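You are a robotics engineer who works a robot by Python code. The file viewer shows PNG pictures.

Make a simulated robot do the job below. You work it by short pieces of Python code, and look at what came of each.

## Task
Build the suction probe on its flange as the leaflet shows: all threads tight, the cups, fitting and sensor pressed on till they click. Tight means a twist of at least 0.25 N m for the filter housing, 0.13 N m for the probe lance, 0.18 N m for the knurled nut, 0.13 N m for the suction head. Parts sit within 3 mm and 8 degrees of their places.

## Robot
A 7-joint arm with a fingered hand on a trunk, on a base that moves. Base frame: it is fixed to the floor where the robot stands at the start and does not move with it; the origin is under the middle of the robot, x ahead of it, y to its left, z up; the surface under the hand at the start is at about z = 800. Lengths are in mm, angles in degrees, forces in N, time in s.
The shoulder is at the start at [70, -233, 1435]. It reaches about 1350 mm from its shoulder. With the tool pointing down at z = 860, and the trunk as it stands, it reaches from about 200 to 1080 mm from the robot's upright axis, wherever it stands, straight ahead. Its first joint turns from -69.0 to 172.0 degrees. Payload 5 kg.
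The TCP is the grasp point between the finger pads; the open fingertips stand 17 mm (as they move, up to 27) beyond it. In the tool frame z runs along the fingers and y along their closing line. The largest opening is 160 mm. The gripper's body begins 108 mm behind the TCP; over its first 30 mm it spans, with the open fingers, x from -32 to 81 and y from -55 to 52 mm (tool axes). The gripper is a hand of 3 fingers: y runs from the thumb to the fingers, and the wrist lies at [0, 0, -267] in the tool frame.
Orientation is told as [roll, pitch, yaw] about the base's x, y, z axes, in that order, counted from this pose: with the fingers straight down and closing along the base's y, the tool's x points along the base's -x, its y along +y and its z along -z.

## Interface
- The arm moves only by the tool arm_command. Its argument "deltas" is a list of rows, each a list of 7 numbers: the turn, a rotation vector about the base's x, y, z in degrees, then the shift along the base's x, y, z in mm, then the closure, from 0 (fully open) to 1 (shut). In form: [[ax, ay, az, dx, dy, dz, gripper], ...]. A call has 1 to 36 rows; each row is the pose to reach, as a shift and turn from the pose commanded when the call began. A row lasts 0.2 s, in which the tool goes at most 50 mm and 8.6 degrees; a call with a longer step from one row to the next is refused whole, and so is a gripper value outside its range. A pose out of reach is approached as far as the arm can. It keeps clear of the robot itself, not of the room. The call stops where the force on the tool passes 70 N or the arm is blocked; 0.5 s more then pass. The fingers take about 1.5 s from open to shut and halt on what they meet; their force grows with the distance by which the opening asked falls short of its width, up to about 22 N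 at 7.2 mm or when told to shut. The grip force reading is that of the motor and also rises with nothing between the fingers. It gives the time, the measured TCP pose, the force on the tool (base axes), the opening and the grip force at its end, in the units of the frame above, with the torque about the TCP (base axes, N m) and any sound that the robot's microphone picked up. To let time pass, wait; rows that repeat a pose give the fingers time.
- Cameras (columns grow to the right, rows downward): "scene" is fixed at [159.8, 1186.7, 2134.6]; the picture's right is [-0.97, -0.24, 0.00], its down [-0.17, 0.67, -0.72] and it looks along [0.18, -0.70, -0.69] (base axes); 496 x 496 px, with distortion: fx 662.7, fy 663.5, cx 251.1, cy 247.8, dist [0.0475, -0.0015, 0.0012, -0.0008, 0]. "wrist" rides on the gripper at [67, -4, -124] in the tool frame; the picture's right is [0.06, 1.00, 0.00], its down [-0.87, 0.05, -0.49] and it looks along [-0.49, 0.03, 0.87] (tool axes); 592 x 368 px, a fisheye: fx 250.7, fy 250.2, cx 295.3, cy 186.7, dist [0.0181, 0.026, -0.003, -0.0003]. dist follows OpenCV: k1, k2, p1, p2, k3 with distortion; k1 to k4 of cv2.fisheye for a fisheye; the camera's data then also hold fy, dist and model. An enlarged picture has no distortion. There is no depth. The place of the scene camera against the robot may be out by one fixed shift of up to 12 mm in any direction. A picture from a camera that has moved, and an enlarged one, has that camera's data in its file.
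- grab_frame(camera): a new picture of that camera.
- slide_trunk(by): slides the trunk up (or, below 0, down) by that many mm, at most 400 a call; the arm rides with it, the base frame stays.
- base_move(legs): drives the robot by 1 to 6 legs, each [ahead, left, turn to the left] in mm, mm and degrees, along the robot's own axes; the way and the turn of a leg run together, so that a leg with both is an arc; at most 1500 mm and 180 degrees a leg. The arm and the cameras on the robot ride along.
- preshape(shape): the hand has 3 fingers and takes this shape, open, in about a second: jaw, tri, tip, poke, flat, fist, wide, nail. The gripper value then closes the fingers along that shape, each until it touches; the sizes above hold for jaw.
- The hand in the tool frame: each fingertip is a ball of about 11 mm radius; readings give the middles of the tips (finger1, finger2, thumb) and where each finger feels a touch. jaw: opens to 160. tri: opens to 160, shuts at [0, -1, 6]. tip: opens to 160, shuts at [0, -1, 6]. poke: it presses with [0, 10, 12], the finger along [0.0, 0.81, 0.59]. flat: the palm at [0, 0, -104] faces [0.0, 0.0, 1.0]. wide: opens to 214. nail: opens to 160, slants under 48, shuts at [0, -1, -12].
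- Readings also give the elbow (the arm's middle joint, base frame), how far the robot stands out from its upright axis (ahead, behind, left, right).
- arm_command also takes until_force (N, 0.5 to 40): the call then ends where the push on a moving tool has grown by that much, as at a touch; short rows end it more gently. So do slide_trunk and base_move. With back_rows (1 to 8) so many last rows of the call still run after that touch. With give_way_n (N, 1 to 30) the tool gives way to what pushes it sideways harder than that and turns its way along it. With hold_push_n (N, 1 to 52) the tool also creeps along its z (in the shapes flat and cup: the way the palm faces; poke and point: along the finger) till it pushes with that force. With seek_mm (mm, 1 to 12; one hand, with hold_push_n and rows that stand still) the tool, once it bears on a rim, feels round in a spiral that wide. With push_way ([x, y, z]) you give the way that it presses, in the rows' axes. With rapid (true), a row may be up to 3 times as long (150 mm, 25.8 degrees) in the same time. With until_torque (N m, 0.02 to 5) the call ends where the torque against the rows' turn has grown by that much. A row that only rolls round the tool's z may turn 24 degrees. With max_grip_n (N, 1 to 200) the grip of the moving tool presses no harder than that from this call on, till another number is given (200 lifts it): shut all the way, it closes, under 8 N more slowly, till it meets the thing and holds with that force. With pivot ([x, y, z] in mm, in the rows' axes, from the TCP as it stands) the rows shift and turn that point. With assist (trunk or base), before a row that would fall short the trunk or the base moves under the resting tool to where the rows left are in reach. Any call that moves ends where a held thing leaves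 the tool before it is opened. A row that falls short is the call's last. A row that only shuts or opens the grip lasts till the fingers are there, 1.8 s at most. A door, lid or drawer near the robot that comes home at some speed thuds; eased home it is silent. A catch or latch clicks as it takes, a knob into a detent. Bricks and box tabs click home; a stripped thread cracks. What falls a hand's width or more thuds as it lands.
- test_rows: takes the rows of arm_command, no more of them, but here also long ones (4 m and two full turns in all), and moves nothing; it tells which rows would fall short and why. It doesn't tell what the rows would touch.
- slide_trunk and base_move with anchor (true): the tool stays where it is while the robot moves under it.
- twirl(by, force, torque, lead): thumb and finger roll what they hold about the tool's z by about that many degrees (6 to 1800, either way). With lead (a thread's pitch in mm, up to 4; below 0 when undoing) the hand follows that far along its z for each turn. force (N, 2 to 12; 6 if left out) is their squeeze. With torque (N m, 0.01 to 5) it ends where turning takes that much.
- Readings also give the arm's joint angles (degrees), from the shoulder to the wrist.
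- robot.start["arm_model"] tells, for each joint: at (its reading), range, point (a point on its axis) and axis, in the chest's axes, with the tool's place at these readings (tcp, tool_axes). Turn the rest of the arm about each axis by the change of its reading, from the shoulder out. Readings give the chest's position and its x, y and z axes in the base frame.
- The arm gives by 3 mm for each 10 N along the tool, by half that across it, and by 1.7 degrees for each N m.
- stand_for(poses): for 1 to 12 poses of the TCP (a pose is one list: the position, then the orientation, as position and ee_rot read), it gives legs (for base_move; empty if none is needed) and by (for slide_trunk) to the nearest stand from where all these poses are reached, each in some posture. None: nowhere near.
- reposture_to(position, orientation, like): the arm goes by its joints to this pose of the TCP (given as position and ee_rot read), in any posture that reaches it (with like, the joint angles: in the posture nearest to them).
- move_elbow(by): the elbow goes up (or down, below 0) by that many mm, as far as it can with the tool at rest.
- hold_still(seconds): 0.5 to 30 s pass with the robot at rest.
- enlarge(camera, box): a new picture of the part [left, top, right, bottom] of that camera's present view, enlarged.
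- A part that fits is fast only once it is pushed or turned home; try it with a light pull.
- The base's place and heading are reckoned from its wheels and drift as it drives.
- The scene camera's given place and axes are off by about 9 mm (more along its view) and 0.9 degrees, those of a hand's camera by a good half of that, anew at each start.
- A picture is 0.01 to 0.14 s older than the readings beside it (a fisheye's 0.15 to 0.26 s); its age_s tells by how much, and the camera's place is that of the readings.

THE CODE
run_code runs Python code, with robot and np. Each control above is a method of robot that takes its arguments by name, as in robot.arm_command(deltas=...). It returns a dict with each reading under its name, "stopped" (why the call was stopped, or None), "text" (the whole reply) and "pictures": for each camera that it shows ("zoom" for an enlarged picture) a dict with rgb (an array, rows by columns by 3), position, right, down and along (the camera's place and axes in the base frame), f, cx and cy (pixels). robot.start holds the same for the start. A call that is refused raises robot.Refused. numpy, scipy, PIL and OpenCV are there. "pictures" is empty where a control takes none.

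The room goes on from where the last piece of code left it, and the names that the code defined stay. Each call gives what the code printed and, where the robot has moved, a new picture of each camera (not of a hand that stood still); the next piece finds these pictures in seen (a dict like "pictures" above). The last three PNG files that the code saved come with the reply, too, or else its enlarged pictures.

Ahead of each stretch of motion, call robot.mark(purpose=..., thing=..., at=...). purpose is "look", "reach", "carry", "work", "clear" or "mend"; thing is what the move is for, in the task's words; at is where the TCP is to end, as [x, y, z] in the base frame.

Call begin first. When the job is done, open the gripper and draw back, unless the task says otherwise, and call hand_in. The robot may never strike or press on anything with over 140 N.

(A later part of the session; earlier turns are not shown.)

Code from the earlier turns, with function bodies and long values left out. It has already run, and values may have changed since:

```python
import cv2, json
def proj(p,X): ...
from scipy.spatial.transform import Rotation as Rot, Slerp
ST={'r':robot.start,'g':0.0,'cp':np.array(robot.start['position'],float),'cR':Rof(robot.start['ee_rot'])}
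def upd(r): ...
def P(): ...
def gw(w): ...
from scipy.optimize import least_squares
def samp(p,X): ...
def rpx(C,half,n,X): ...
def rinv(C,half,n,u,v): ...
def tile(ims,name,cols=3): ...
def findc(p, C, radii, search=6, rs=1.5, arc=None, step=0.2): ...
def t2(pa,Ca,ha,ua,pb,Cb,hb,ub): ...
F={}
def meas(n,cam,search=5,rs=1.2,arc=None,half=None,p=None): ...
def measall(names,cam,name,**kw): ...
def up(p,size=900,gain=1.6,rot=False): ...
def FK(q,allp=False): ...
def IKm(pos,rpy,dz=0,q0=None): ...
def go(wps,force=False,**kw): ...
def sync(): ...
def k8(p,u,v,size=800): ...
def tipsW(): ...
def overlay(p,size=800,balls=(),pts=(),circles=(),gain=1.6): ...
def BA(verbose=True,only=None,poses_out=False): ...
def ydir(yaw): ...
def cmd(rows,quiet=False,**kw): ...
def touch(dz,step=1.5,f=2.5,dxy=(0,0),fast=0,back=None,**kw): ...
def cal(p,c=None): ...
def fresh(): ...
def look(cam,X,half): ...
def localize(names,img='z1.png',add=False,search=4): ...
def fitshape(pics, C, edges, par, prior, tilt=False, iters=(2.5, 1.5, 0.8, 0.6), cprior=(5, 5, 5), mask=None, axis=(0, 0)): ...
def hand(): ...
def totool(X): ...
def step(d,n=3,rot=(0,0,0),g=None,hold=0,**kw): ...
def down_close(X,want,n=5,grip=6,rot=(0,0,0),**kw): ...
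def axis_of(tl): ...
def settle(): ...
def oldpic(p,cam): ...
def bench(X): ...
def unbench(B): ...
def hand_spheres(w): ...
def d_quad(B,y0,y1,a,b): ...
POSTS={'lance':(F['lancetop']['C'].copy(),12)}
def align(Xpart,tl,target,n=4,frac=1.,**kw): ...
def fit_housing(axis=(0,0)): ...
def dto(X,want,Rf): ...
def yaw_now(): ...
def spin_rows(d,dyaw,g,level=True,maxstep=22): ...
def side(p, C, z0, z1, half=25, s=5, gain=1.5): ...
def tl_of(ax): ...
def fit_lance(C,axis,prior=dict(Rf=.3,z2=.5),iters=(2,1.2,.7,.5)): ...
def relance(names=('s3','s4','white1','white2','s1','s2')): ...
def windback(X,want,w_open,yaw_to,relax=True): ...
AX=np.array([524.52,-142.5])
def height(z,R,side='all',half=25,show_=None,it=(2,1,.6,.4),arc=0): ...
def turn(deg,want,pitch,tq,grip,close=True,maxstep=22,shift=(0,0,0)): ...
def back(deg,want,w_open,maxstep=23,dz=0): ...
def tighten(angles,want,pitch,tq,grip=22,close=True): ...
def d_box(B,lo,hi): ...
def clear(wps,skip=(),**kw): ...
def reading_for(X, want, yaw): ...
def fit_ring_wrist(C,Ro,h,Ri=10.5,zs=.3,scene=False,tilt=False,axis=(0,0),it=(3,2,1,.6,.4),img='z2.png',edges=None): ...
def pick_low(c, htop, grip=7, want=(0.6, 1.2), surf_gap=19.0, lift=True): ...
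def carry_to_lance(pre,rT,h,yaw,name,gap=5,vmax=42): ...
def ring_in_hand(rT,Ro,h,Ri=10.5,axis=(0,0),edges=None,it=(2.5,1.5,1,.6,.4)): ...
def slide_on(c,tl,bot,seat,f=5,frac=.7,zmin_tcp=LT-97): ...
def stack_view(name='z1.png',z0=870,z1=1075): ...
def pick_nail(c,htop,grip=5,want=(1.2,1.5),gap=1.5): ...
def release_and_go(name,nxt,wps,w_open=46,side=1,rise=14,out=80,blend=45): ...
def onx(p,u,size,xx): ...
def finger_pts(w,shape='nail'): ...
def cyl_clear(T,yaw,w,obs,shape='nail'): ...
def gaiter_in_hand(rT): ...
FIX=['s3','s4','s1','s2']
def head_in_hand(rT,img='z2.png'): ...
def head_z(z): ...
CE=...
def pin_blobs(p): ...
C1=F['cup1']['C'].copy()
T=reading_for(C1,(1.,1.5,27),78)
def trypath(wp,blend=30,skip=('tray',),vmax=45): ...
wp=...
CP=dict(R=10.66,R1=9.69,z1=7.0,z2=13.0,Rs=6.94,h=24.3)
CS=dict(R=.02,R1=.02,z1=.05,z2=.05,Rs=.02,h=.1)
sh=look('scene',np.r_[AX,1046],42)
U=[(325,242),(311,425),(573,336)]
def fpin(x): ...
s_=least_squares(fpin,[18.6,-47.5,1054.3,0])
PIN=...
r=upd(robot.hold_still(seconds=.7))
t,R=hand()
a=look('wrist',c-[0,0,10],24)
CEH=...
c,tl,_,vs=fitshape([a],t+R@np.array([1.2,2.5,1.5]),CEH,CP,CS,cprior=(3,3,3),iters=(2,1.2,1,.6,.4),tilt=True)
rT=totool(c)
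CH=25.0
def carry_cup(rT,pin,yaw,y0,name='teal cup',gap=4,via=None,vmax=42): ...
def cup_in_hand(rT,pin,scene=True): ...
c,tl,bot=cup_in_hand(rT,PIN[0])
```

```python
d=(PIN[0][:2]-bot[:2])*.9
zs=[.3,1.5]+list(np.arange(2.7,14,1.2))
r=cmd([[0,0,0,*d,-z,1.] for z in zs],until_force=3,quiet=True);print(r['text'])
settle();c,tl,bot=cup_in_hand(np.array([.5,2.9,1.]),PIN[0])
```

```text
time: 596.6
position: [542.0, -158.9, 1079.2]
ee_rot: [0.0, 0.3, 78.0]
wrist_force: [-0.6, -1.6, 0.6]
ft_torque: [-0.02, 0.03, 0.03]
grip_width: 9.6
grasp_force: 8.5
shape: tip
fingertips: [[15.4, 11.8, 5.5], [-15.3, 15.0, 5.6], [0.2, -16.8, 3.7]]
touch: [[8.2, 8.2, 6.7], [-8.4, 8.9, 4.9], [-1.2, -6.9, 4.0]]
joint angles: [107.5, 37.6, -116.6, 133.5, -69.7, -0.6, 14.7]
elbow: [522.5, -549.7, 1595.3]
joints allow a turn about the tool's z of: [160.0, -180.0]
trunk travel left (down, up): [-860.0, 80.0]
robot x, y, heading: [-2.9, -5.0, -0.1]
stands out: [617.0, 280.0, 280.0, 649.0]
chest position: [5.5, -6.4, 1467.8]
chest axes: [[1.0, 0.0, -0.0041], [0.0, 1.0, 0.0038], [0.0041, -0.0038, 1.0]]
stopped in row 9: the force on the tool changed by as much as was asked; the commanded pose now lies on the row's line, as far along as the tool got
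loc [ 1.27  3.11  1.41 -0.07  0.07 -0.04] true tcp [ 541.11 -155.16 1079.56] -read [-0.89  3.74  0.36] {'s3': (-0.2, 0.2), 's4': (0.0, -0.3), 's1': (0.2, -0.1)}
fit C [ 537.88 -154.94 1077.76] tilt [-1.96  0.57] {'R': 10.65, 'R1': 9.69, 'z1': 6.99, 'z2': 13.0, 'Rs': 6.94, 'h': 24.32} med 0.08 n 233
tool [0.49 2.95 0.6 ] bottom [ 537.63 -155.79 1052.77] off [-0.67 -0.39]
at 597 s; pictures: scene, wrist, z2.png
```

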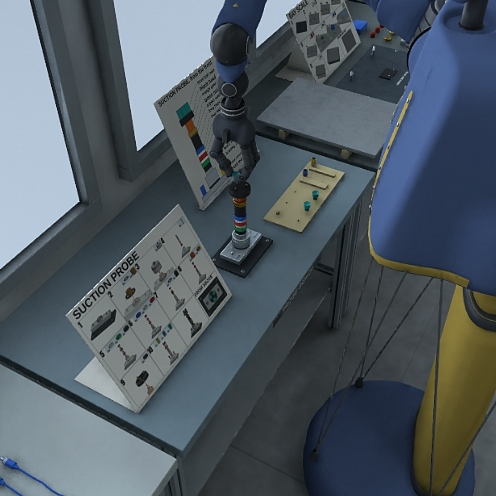

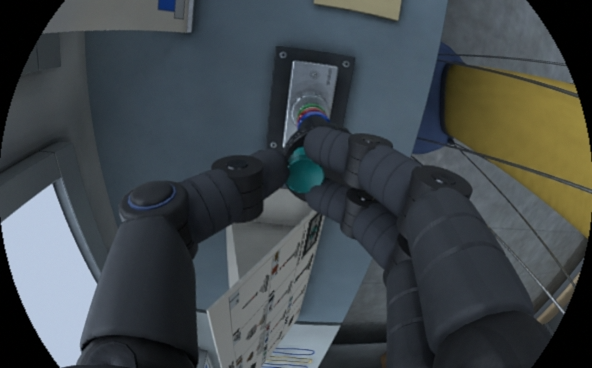

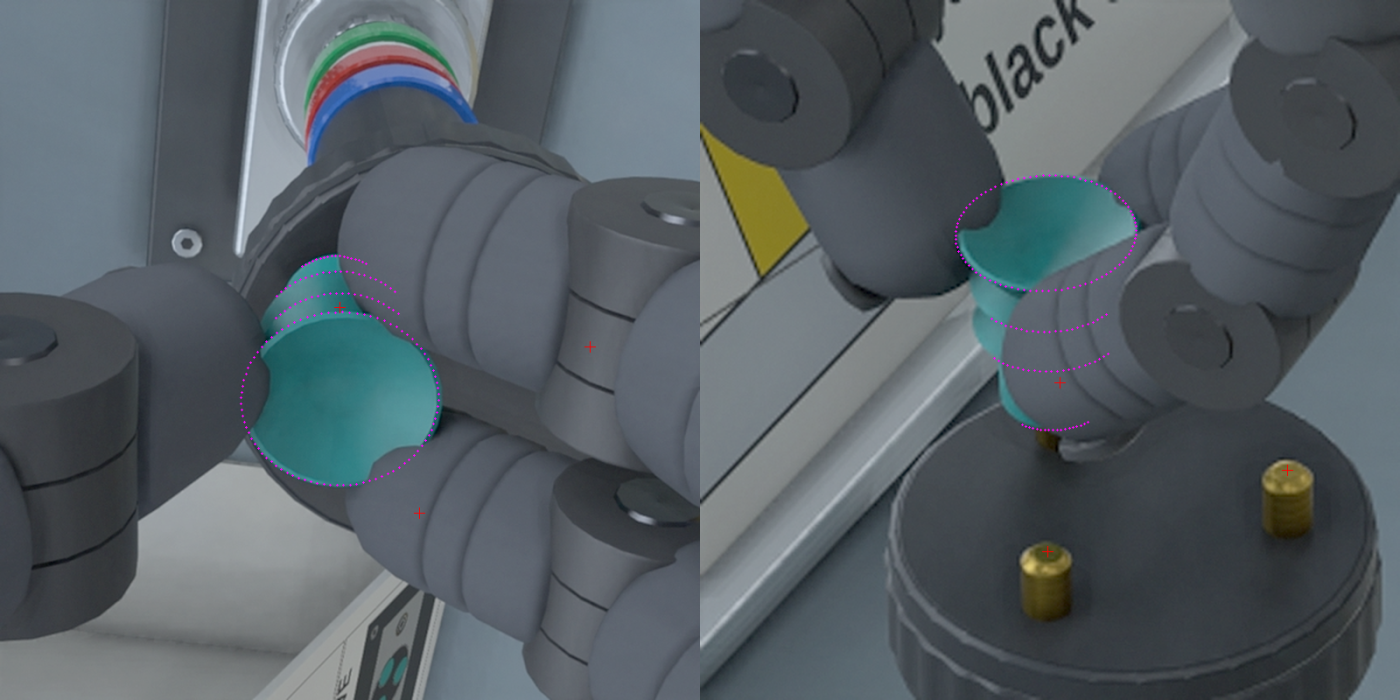

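```python
robot.mark(purpose='work',thing='teal cup',at=[float(x) for x in P()-[0,0,6.5]])
rows=[[0,0,0,-.7,-.9,0,1.]]*2+[[0,0,0,-.7,-.9,-z,1.] for z in np.arange(.8,11,.8)]
r=cmd(rows,until_force=12,max_grip_n=16,quiet=True);print(r['text'])
settle();print(ST['r']['mean force']);c,tl,bot=cup_in_hand(np.array([.5,2.9,.5]),PIN[0])
```

```text
time: 600.5
position: [541.4, -159.2, 1070.1]
ee_rot: [0.0, 0.2, 78.0]
wrist_force: [1.4, -1.7, 8.3]
ft_torque: [0.01, 0.01, 0.0]
grip_width: 9.8
grasp_force: 15.9
shape: tip
fingertips: [[15.8, 10.5, 6.2], [-15.3, 15.0, 5.6], [0.1, -15.1, 5.6]]
touch: [[7.6, 8.2, 5.8], [-10.2, 9.3, 5.4], [-2.2, -7.5, 3.1]]
joint angles: [106.7, 37.6, -116.8, 133.3, -69.6, -1.5, 14.5]
elbow: [522.2, -549.8, 1585.0]
joints allow a turn about the tool's z of: [160.0, -180.0]
trunk travel left (down, up): [-860.0, 80.0]
robot x, y, heading: [-2.9, -5.0, -0.1]
stands out: [616.0, 280.0, 280.0, 649.0]
chest position: [5.3, -6.3, 1467.8]
chest axes: [[1.0, 0.0, -0.0039], [0.0, 1.0, 0.0038], [0.0039, -0.0038, 1.0]]
heard: snap
[1.52, -1.62, 8.3]
loc [ 1.75  3.44  0.69 -0.06  0.07 -0.02] true tcp [ 540.03 -155.49 1071.13] -read [-1.37  3.71  1.13] {'s3': (-0.0, 0.1), 's4': (-0.0, -0.2), 's1': (-0.1, -0.1), 's2': (11.8, 20.4)}
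fit C [ 536.61 -154.55 1071.85] tilt [-3.66 -1.69] {'R': 10.65, 'R1': 9.69, 'z1': 7.0, 'z2': 13.0, 'Rs': 6.94, 'h': 24.31} med 0.07 n 217
tool [ 0.18  3.65 -0.42] bottom [ 537.35 -156.14 1046.91] off [-0.38 -0.04]
at 601 s; pictures: scene, wrist, z2.png
```

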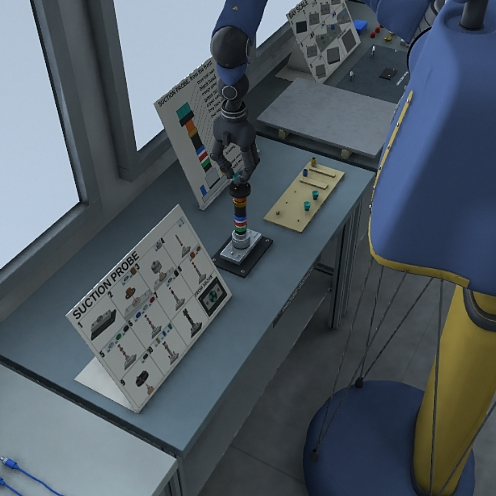

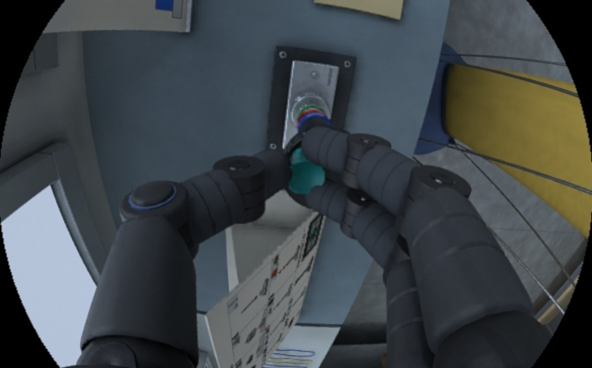

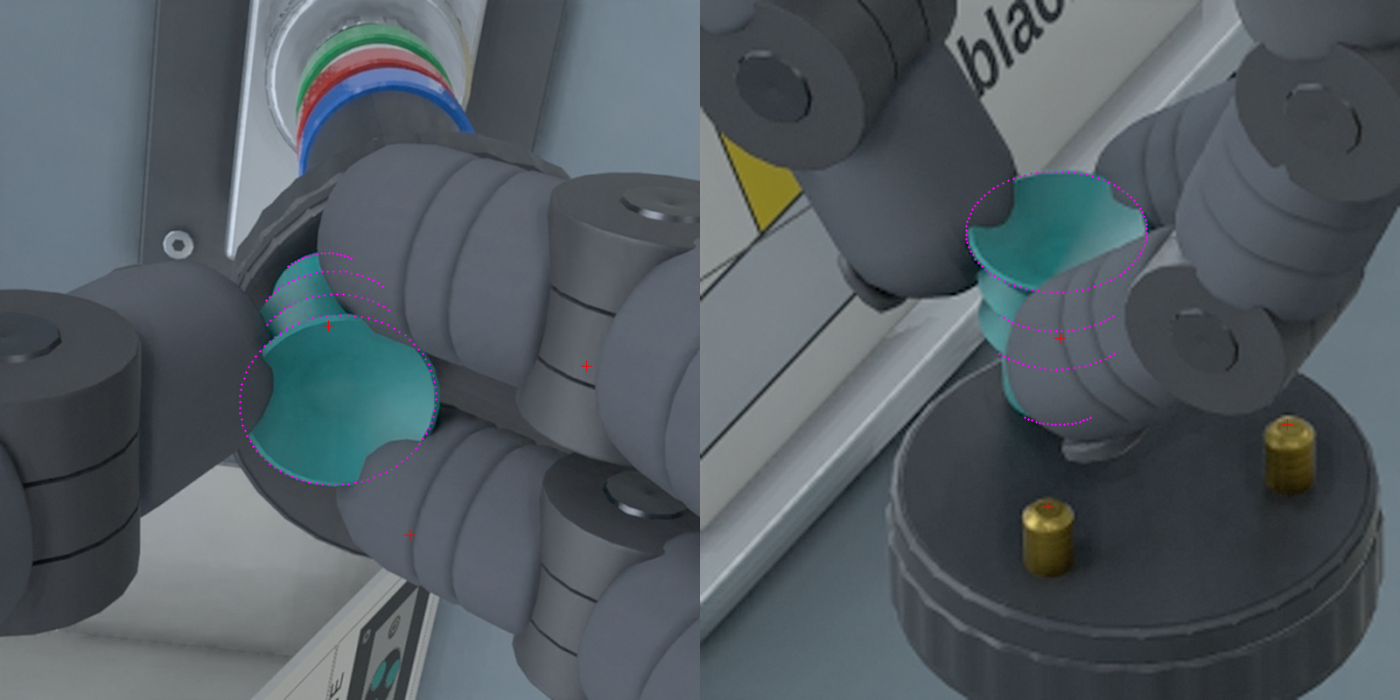

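```python
r=cmd([[0,0,0,.2,-.5,z,1.] for z in (1.5,3,4,4,4)],quiet=True);print(r['position'],r.get('mean force'),r['wrist_force'],r.get('heard'),r['stopped'],r['grip_width'])
fresh();c,tl,bot=cup_in_hand(np.array([.3,3.4,0.]),PIN[0])
```

```text
[541.1, -159.1, 1070.5] [1.15, -0.25, -2.15] [1.1, -0.6, -2.8] None None 9.6
loc [ 1.47  1.98  1.11 -0.06  0.02  0.08] true tcp [ 539.96 -156.5  1070.56] -read [-1.14  2.6   0.06] {'s3': (0.0, -0.1), 's4': (0.2, -0.1), 's1': (-0.2, 0.1)}
fit C [ 536.41 -155.16 1071.99] tilt [-2.25 -2.38] {'R': 10.65, 'R1': 9.69, 'z1': 6.99, 'z2': 13.0, 'Rs': 6.94, 'h': 24.28} med 0.07 n 217
tool [0.21 3.76 0.3 ] bottom [ 537.45 -156.14 1047.03] off [-0.49 -0.04]
at 602 s; pictures: scene, wrist, z2.png
```

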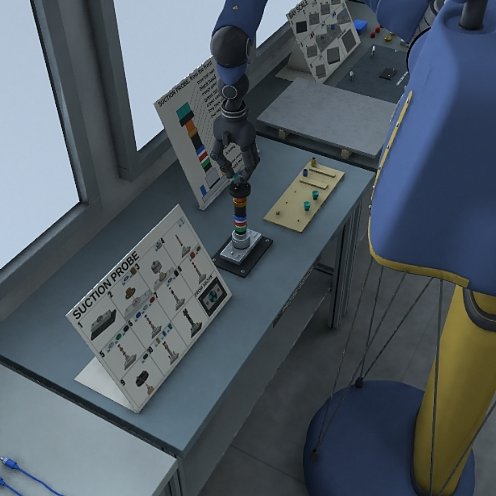

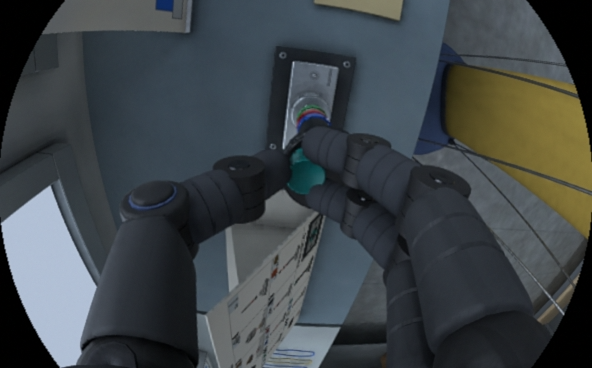

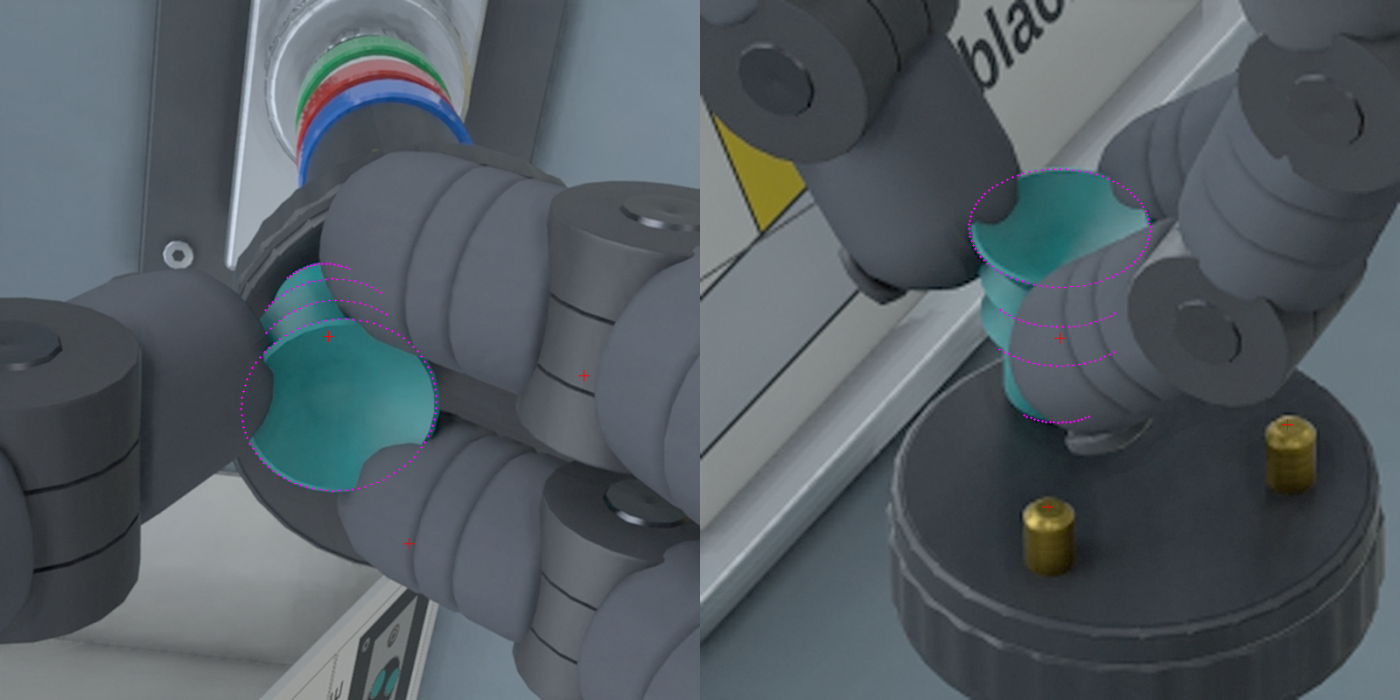

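```python
POSTS['head']=(np.r_[AX,1072.],29.)
def leave_head(name,nxt,T,yaw,w0=24,w1=30,shift=(0,0,0),via=None):
    robot.mark(purpose='clear',thing=name,at=[float(x) for x in P()+[0,0,40]])
    r=cmd([[0,0,0,0,0,-.5,gw(w0)]],quiet=True);print(r['wrist_force'],r['grip_width'],r.get('touch'),r.get('heard'))
    p=P();y=yaw_now()
    wp=[(p+np.array(shift)+[0,0,42],[0,0,y],None)]+(via or [(np.array([525,-275,1100.]),[0,0,(y+yaw)/2],gw(w1)),(np.array([475,-320,960.]),[0,0,yaw],None)])+[(T+[10,0,35],[0,0,yaw],gw(w1)),(T,[0,0,yaw],None)]
    ok,m=trypath(wp,blend=28);assert ok
    robot.mark(purpose='reach',thing=nxt,at=[float(x) for x in T])
    r=go(wp,blend=28,hold=2,quiet=True);print(r['position'],r['ee_rot'],r['joint angles'],r['stopped'],r.get('heard'));fresh()
def cup_on_head(i,img='z2.png'):
    C=np.r_[PIN[i][:2],1071.8];s=look('scene',C-[0,0,12],30)
    c,tl,_,vs=fitshape([s],C,CE,CP,CS,cprior=(3,3,.3),iters=(1.5,1,.6,.4),tilt=True)
    if img: tile(vs,img)
    b=c-axis_of(tl)*CH;print('cup',i,'top',c,'tilt',tl,'bottom off',b[:2]-PIN[i][:2]);return c,tl
C2=F['cup2']['C'].copy();T=reading_for(C2,(1.,2.5,27),78)+[1,-2,0]
leave_head('teal cup','second teal cup',T,78)
cup_on_head(0)
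localize(['cup2','cup3','s3','s4'],img=None)
a=look('wrist',C2-[0,0,10],24)
c,tl,_,vs=fitshape([a],C2,CE,CP,CS,cprior=(3,3,1),iters=(1.5,1,.6,.4));print(totool(c));tile(vs,'z1.png')
```

```text
[0.2, -0.5, 0.2] 23.9 None None
clearance {'L1': 157, 'L1s': 242, 'L2': 186, 'wall': 267, 'plate': 224, 'flange': 135, 'lance': 24, 'head': -7}
13 every row is in reach
[377.5, -368.4, 863.3] [0.2, -0.3, 77.9] [81.9, 68.8, -124.0, 136.2, -60.5, -30.9, -17.9] None None
fit C [ 536.36 -155.36 1071.77] tilt [-2.79 -1.8 ] {'R': 10.66, 'R1': 9.69, 'z1': 6.99, 'z2': 13.0, 'Rs': 6.94, 'h': 24.28} med 0.03 n 194
cup 0 top [ 536.36 -155.36 1071.77] tilt [-2.79 -1.8 ] bottom off [ 0.18 -0.39]
loc [2.79 2.62 2.71 0.02 0.05 0.52] true tcp [ 375.13 -364.41  862.25] -read [-2.37  3.99 -1.05] {'cup2': (0.6, -3.6), 'cup3': (-0.5, 0.2), 's3': (0.0, -20.4), 's4': (-26.9, 0.4)}
fit C [ 373.17 -365.96  834.29] tilt [0. 0.] {'R': 10.66, 'R1': 9.69, 'z1': 7.0, 'z2': 13.0, 'Rs': 6.94, 'h': 24.29} med 0.02 n 177
[ 1.48  2.62 28.04]
at 607 s; pictures: scene, wrist, z2.png, z1.png
```

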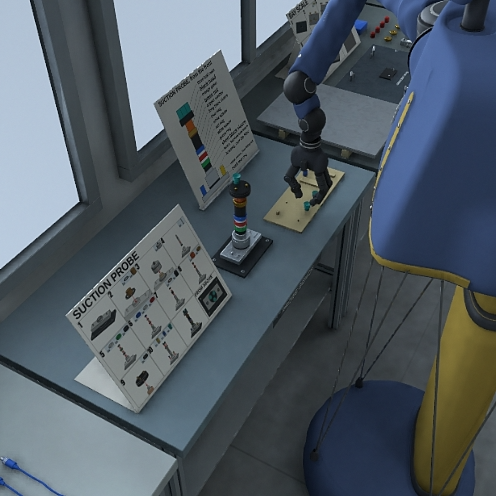

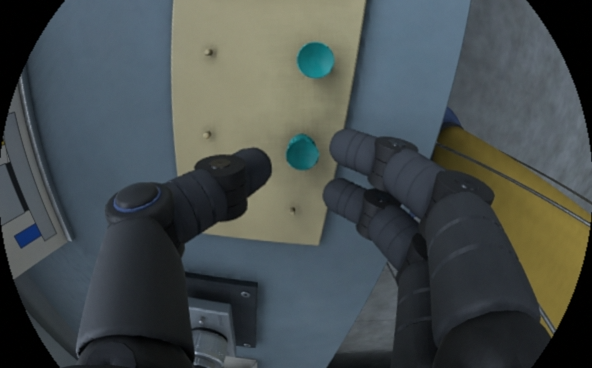

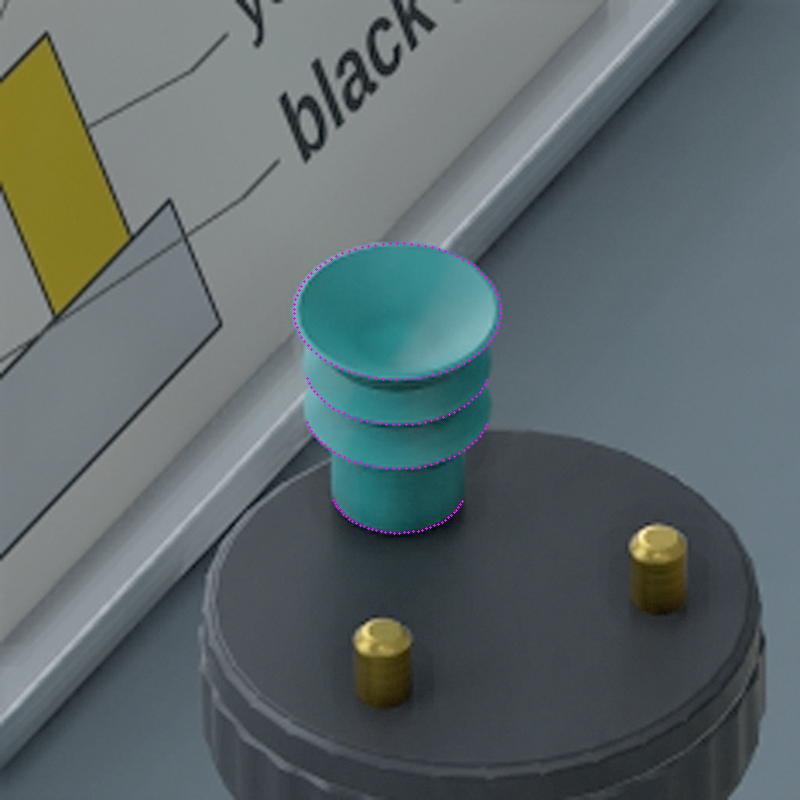

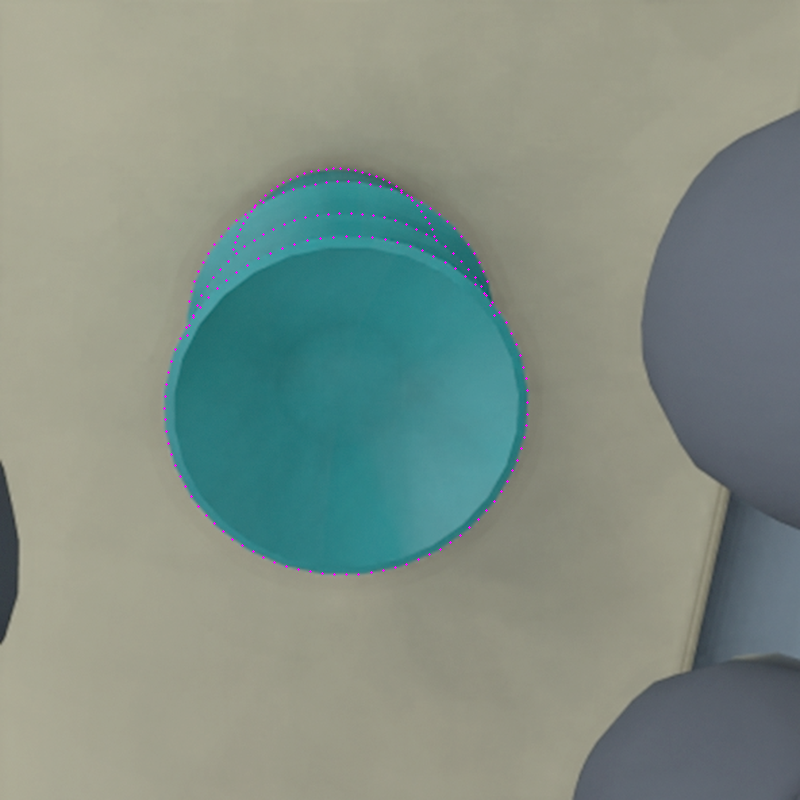

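```python
def pick_cup(c,topz=2.5,grip=8):
    robot.mark(purpose='reach',thing='teal cup',at=[float(x) for x in P()-[0,0,25]])
    t,R=hand();d=np.array(c)-(t+R@np.array([1.0,2.6,topz]));n=5
    rows=[[0,0,0,d[0]*min(1,1.6*i/n),d[1]*min(1,1.6*i/n),d[2]*(1-(1-i/n)**1.6),ST['g']] for i in range(1,n+1)]
    rows+=[rows[-1]]+[rows[-1][:6]+[1.]]*4
    r=cmd(rows,max_grip_n=grip,quiet=True);fresh();print(r['position'],r['grip_width'],r['grasp_force'],r.get('touch'),r['fingertips'],r.get('mean force'),r['stopped'])
    t,R=hand();a=look('wrist',t+R@np.array([1,2.6,12]),24)
    c,tl,_,vs=fitshape([a],t+R@np.array([1.,2.6,topz]),CEH,CP,CS,cprior=(3,3,3),iters=(2,1.2,1,.6,.4),tilt=True);rT=totool(c);print(rT);tile(vs,'z1.png');return rT,tl,r
rT,tl,r=pick_cup(c)
if r.get('touch') and r['grip_width']>5 and np.hypot(*tl)<5:
    carry_cup(rT,PIN[1],78,78,via=[(np.array([480,-330,985.]),[0,0,78],None),(np.array([528,-265,1128.]),[0,0,78],None),(np.array([530,-150,1128.]),[0,0,78],None)])
    c,tl,bot=cup_in_hand(rT,PIN[1])
```

```text
[377.2, -370.3, 837.8] 6.9 5.2 [[6.2, 10.2, 5.1], [-9.5, 11.1, 6.8], [-1.1, -6.7, 4.8]] [[15.1, 15.1, 6.2], [-14.8, 16.1, 7.0], [0.4, -16.1, 4.8]] [-0.18, 0.03, 0.19] None
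fit C [ 373.95 -369.57  833.09] tilt [-0.88 -0.95] {'R': 10.66, 'R1': 9.69, 'z1': 7.0, 'z2': 13.0, 'Rs': 6.94, 'h': 24.3} med 0.05 n 113
[0.6  4.56 4.27]
[379.0, -371.0, 853.2] 6.8 [-0.2, -0.3, -0.6] [[6.2, 10.4, 5.4], [-9.5, 10.7, 7.0], [0.5, -5.8, 5.5]] None
clearance {'L1': 138, 'L1s': 216, 'L2': 203, 'wall': 282, 'plate': 225, 'flange': 150, 'lance': 29, 'head': -2}
15 every row is in reach
[534.1, -127.8, 1087.4] 6.6 8.2 [[7.9, 9.7, 5.4], [-8.8, 11.3, 7.0], [-1.0, -5.6, 4.9]] None
loc [ 1.3   2.82  1.15 -0.07  0.05  0.01] true tcp [ 533.37 -126.15 1089.06] -read [-0.93  3.35  0.46] {'s3': (0.0, 0.1), 's4': (0.1, -0.2)}
fit C [ 528.21 -125.44 1085.28] tilt [-1.79 -1.32] {'R': 10.66, 'R1': 9.69, 'z1': 7.0, 'z2': 13.01, 'Rs': 6.94, 'h': 24.31} med 0.08 n 237
tool [0.53 4.48 3.75] bottom [ 528.79 -126.22 1060.29] off [1.53 1.24]
at 615 s; pictures: scene, wrist, z1.png, z2.png
```

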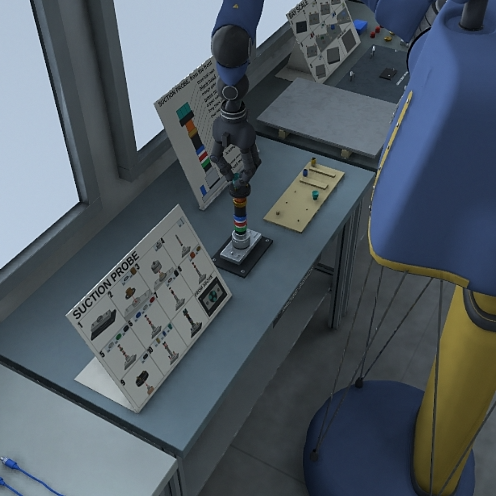

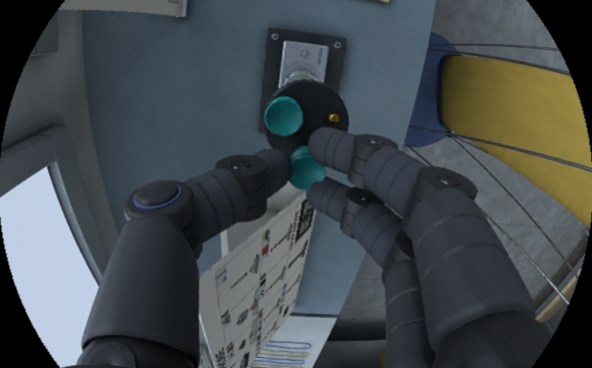

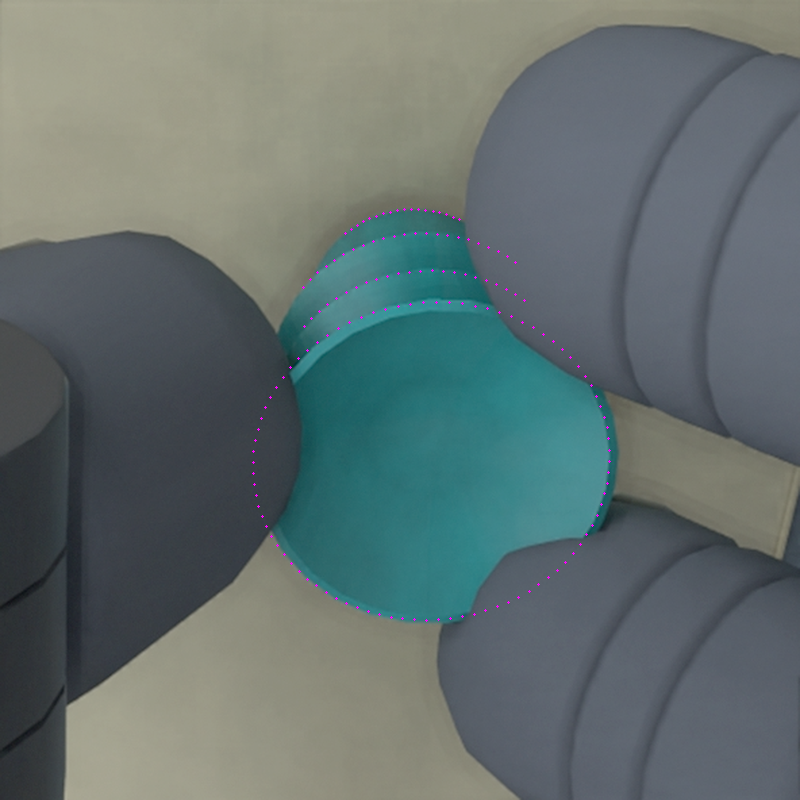

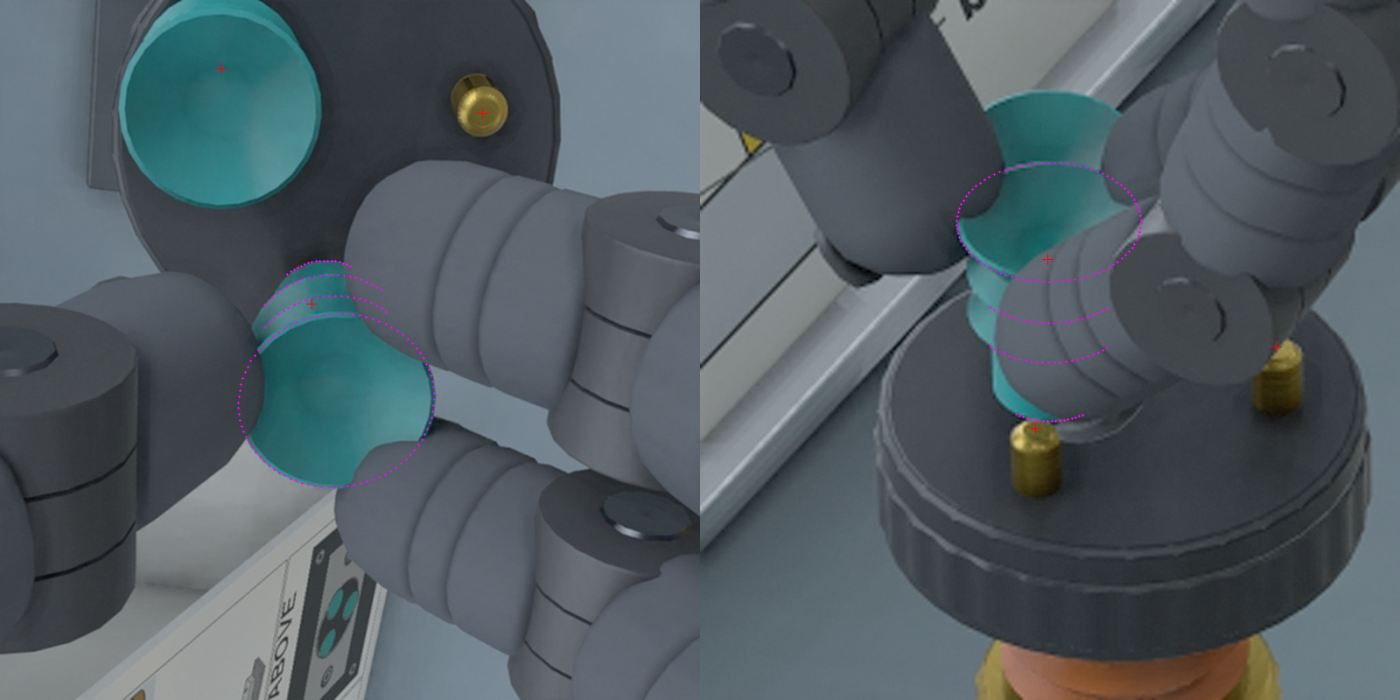

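```python
def onto_pin(c,tl,bot,pin,gain=.8,frac=.7,depth=3.,f=3):
    t,R=hand();rv=-np.array([tl[0],tl[1],0.])*frac;dR=Rot.from_rotvec(rv,degrees=True).as_matrix()
    d=np.r_[pin[:2],bot[2]]-(t+dR@(bot-t));d[:2]*=gain;D=bot[2]-pin[2]+depth
    zs=[.5]+list(np.arange(1.8,D,1.3))+[D]
    r=cmd([[*rv,d[0],d[1],d[2]-z,1.] for z in zs],until_force=f,quiet=True);print('d',d,r['position'],r['wrist_force'],r.get('heard'),r['stopped']);settle();print(ST['r']['mean force']);return r
r=onto_pin(c,tl,bot,PIN[1])
c,tl,bot=cup_in_hand(np.array([.5,4.5,3.7]),PIN[1]);print('top off',c[:2]-PIN[1][:2])
```

```text
d [ 1.59  0.49 -0.07] [536.2, -126.2, 1080.3] [-0.2, -0.7, 0.5] None stopped in row 8: the force on the tool changed by as much as was asked; the commanded pose now lies on the row's line, as far along as the tool got
[0.27, -1.25, 1.08]
loc [ 2.32  1.24  1.44 -0.07  0.06  0.02] true tcp [ 533.95 -123.82 1079.9 ] -read [-2.15  2.28 -0.5 ] {'s3': (0.1, 0.3), 's4': (0.1, -0.6), 's1': (-0.1, 0.1)}
fit C [ 530.53 -123.95 1078.02] tilt [-1.56  0.86] {'R': 10.66, 'R1': 9.69, 'z1': 7.0, 'z2': 13.0, 'Rs': 6.94, 'h': 24.35} med 0.07 n 219
tool [0.77 4.16 3.45] bottom [ 530.16 -124.63 1053.03] off [ 0.16 -0.35]
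top off [0.21 1.03]
at 618 s; pictures: scene, wrist, z2.png
```

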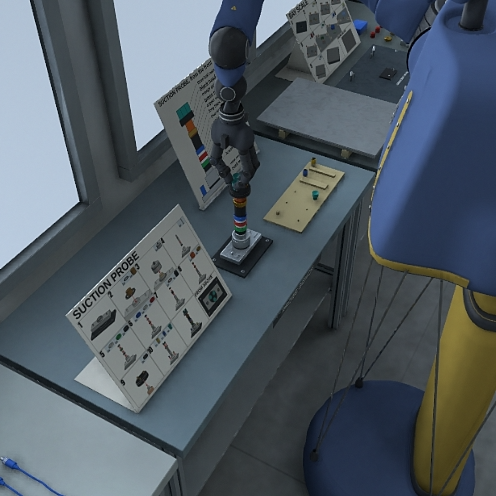

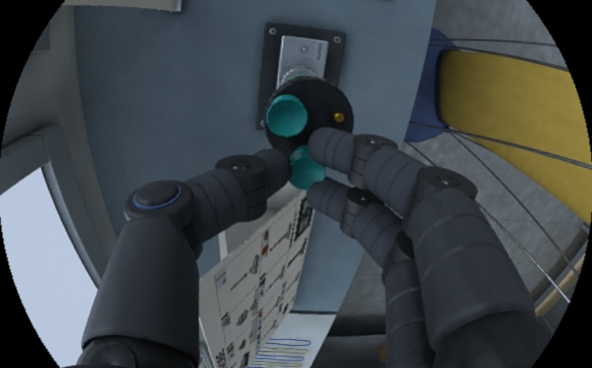

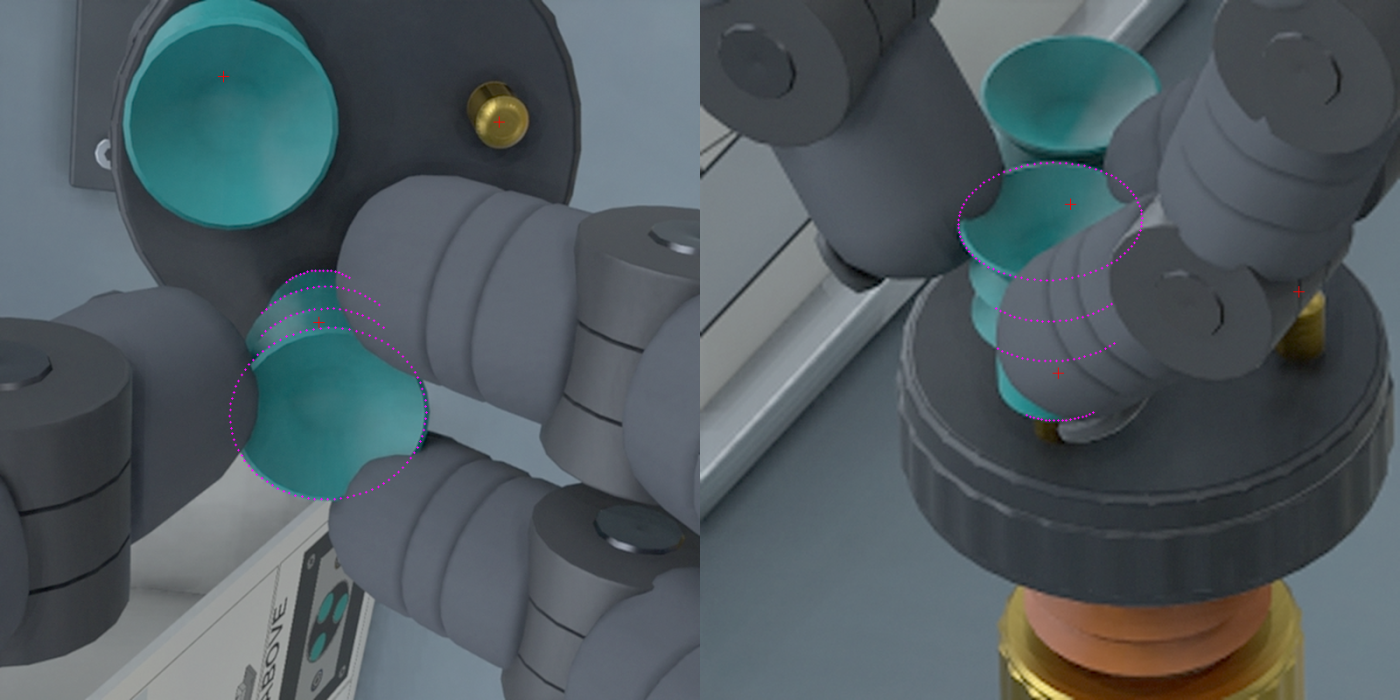

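```python
def press_home(name,sh,grip=12,D=10.5,f=13):
    robot.mark(purpose='work',thing=name,at=[float(x) for x in P()-[0,0,6.3]])
    rows=[[0,0,0,sh[0],sh[1],0,1.]]+[[0,0,0,sh[0],sh[1],-z,1.] for z in np.arange(.8,D+.01,.8)]
    r=cmd(rows+[rows[-1]]*2,until_force=f,max_grip_n=grip,quiet=True);print(r['position'],r['wrist_force'],r.get('mean force'),r['grip_width'],r['grasp_force'],r.get('touch'),'HEARD',r.get('heard'),r['stopped']);fresh();return r
def pull_check(fz,want=2.5,sh=(0,0)):
    u=(fz+want)*.37
    r=cmd([[0,0,0,sh[0],sh[1],z,1.] for z in (u*.4,u*.75,u,u,u)],quiet=True);print('pull',r['position'],r.get('mean force'),r.get('heard'),r['stopped'],r['grip_width']);fresh();return r
r=press_home('teal cup',(.4,-1.2))
c,tl,bot=cup_in_hand(np.array([.6,4.3,3.]),PIN[1]);print('top off',c[:2]-PIN[1][:2])
if r.get('heard'):
    r=pull_check((r.get('mean force') or r['wrist_force'])[2]);c,tl,bot=cup_in_hand(np.array([.6,4.3,3.5]),PIN[1]);print('top off',c[:2]-PIN[1][:2])
```

```text
[538.3, -127.6, 1072.2] [-1.3, 0.7, 8.4] [-0.73, 0.05, 8.28] 7.0 11.3 [[7.7, 9.6, 5.9], [-9.3, 10.6, 5.2], [0.0, -4.4, 4.1]] HEARD snap None
loc [ 1.59  2.5   0.95 -0.06  0.05  0.01] true tcp [ 537.03 -124.61 1072.75] -read [-1.27  2.99  0.55] {'s3': (0.0, -0.1), 's4': (-0.1, 0.0), 's1': (0.1, -0.0)}
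fit C [ 530.68 -124.39 1071.6 ] tilt [-1.14  0.39] {'R': 10.66, 'R1': 9.69, 'z1': 7.0, 'z2': 13.0, 'Rs': 6.94, 'h': 24.34} med 0.05 n 216
tool [0.82 5.16 2.11] bottom [ 530.51 -124.89 1046.6 ] off [-0.19 -0.09]
top off [0.36 0.59]
pull [537.2, -126.9, 1073.9] [-0.93, -0.85, -1.38] None None 6.2
loc [ 1.44  1.78  0.98 -0.07  0.04  0.05] true tcp [ 536.   -124.52 1074.06] -read [-1.2   2.38  0.16] {'s3': (-0.0, -0.0), 's4': (0.0, -0.1), 's1': (0.2, 0.2), 's2': (-26.2, -8.0)}
fit C [ 530.62 -124.24 1071.77] tilt [-1.22  1.03] {'R': 10.66, 'R1': 9.69, 'z1': 7.0, 'z2': 13.0, 'Rs': 6.94, 'h': 24.36} med 0.06 n 215
tool [0.87 4.93 2.8 ] bottom [ 530.17 -124.77 1046.78] off [ 0.14 -0.21]
top off [0.31 0.74]
at 622 s; pictures: scene, wrist, z2.png
```

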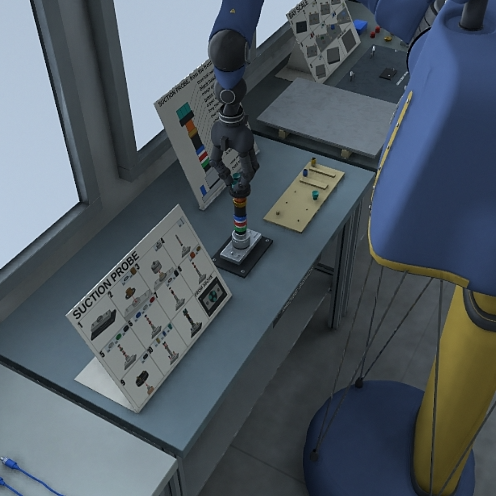

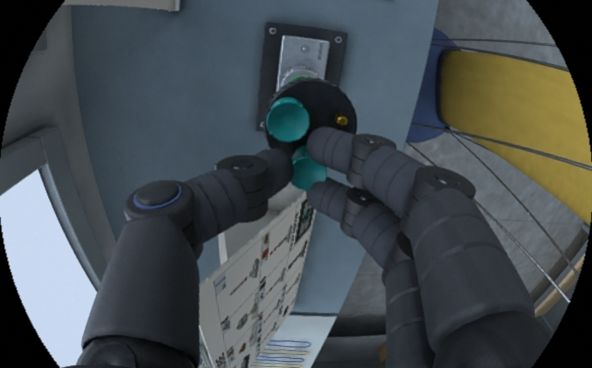

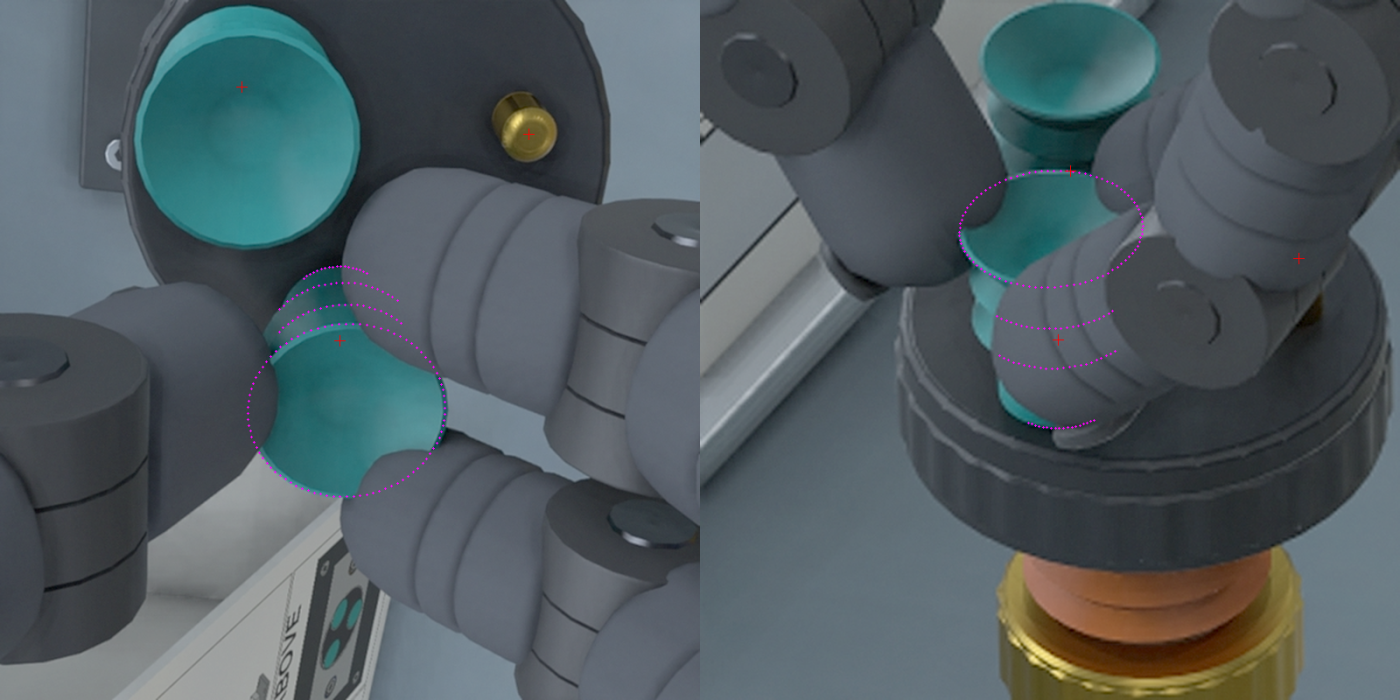

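```python
C3=F['cup3']['C'].copy();T=reading_for(C3,(1.,3.,27),70)+[1,-2,0]
leave_head('teal cup','third teal cup',T,70,via=[(np.array([528,-275,1112.]),[0,0,75],gw(30)),(np.array([470,-360,960.]),[0,0,70],None)])
cA,_=cup_on_head(0,None);cB,_=cup_on_head(1)
localize(['cup3','s3','s4'],img=None)
a=look('wrist',C3-[0,0,10],24)
c,tl,_,vs=fitshape([a],C3,CE,CP,CS,cprior=(3,3,1),iters=(1.5,1,.6,.4));print(totool(c));tile(vs,'z1.png')
for cc in (cA,cB): v=cc[:2]-PIN[2][:2];print(np.linalg.norm(v),np.degrees(np.arctan2(v[1],v[0])))
```

```text
[-0.6, 0.2, 0.7] 25.0 None None
clearance {'L1': 132, 'L1s': 216, 'L2': 181, 'wall': 265, 'plate': 173, 'flange': 162, 'lance': 26, 'head': -5}
15 every row is in reach
[363.3, -427.9, 861.2] [-0.2, 0.2, 70.1] [83.4, 76.9, -126.3, 134.5, -58.0, -30.1, -20.6] None None
fit C [ 536.45 -155.54 1071.77] tilt [-2.83 -0.77] {'R': 10.66, 'R1': 9.69, 'z1': 6.99, 'z2': 13.0, 'Rs': 6.94, 'h': 24.29} med 0.06 n 179
cup 0 top [ 536.45 -155.54 1071.77] tilt [-2.83 -0.77] bottom off [-0.18 -0.59]
fit C [ 530.62 -124.24 1071.82] tilt [-1.49  0.58] {'R': 10.67, 'R1': 9.69, 'z1': 7.0, 'z2': 13.01, 'Rs': 6.94, 'h': 24.33} med 0.04 n 199
cup 1 top [ 530.62 -124.24 1071.82] tilt [-1.49  0.58] bottom off [0.05 0.09]
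loc [ 0.89  2.13  2.3   0.02  0.01 -0.03] true tcp [ 363.25 -424.82  860.22] -read [-0.05  3.08 -0.98] {'cup3': (-0.0, -0.2), 's3': (0.1, 0.1), 's4': (-0.0, -0.1)}
fit C [ 357.28 -423.71  835.89] tilt [ 0. -0.] {'R': 10.66, 'R1': 9.69, 'z1': 7.0, 'z2': 13.0, 'Rs': 6.94, 'h': 24.29} med 0.02 n 180
[ 1.51  5.29 26.36]
31.219141878250316 -17.142162649989398
32.61595255501992 42.638653817104846
at 628 s; pictures: scene, wrist, z2.png, z1.png
```

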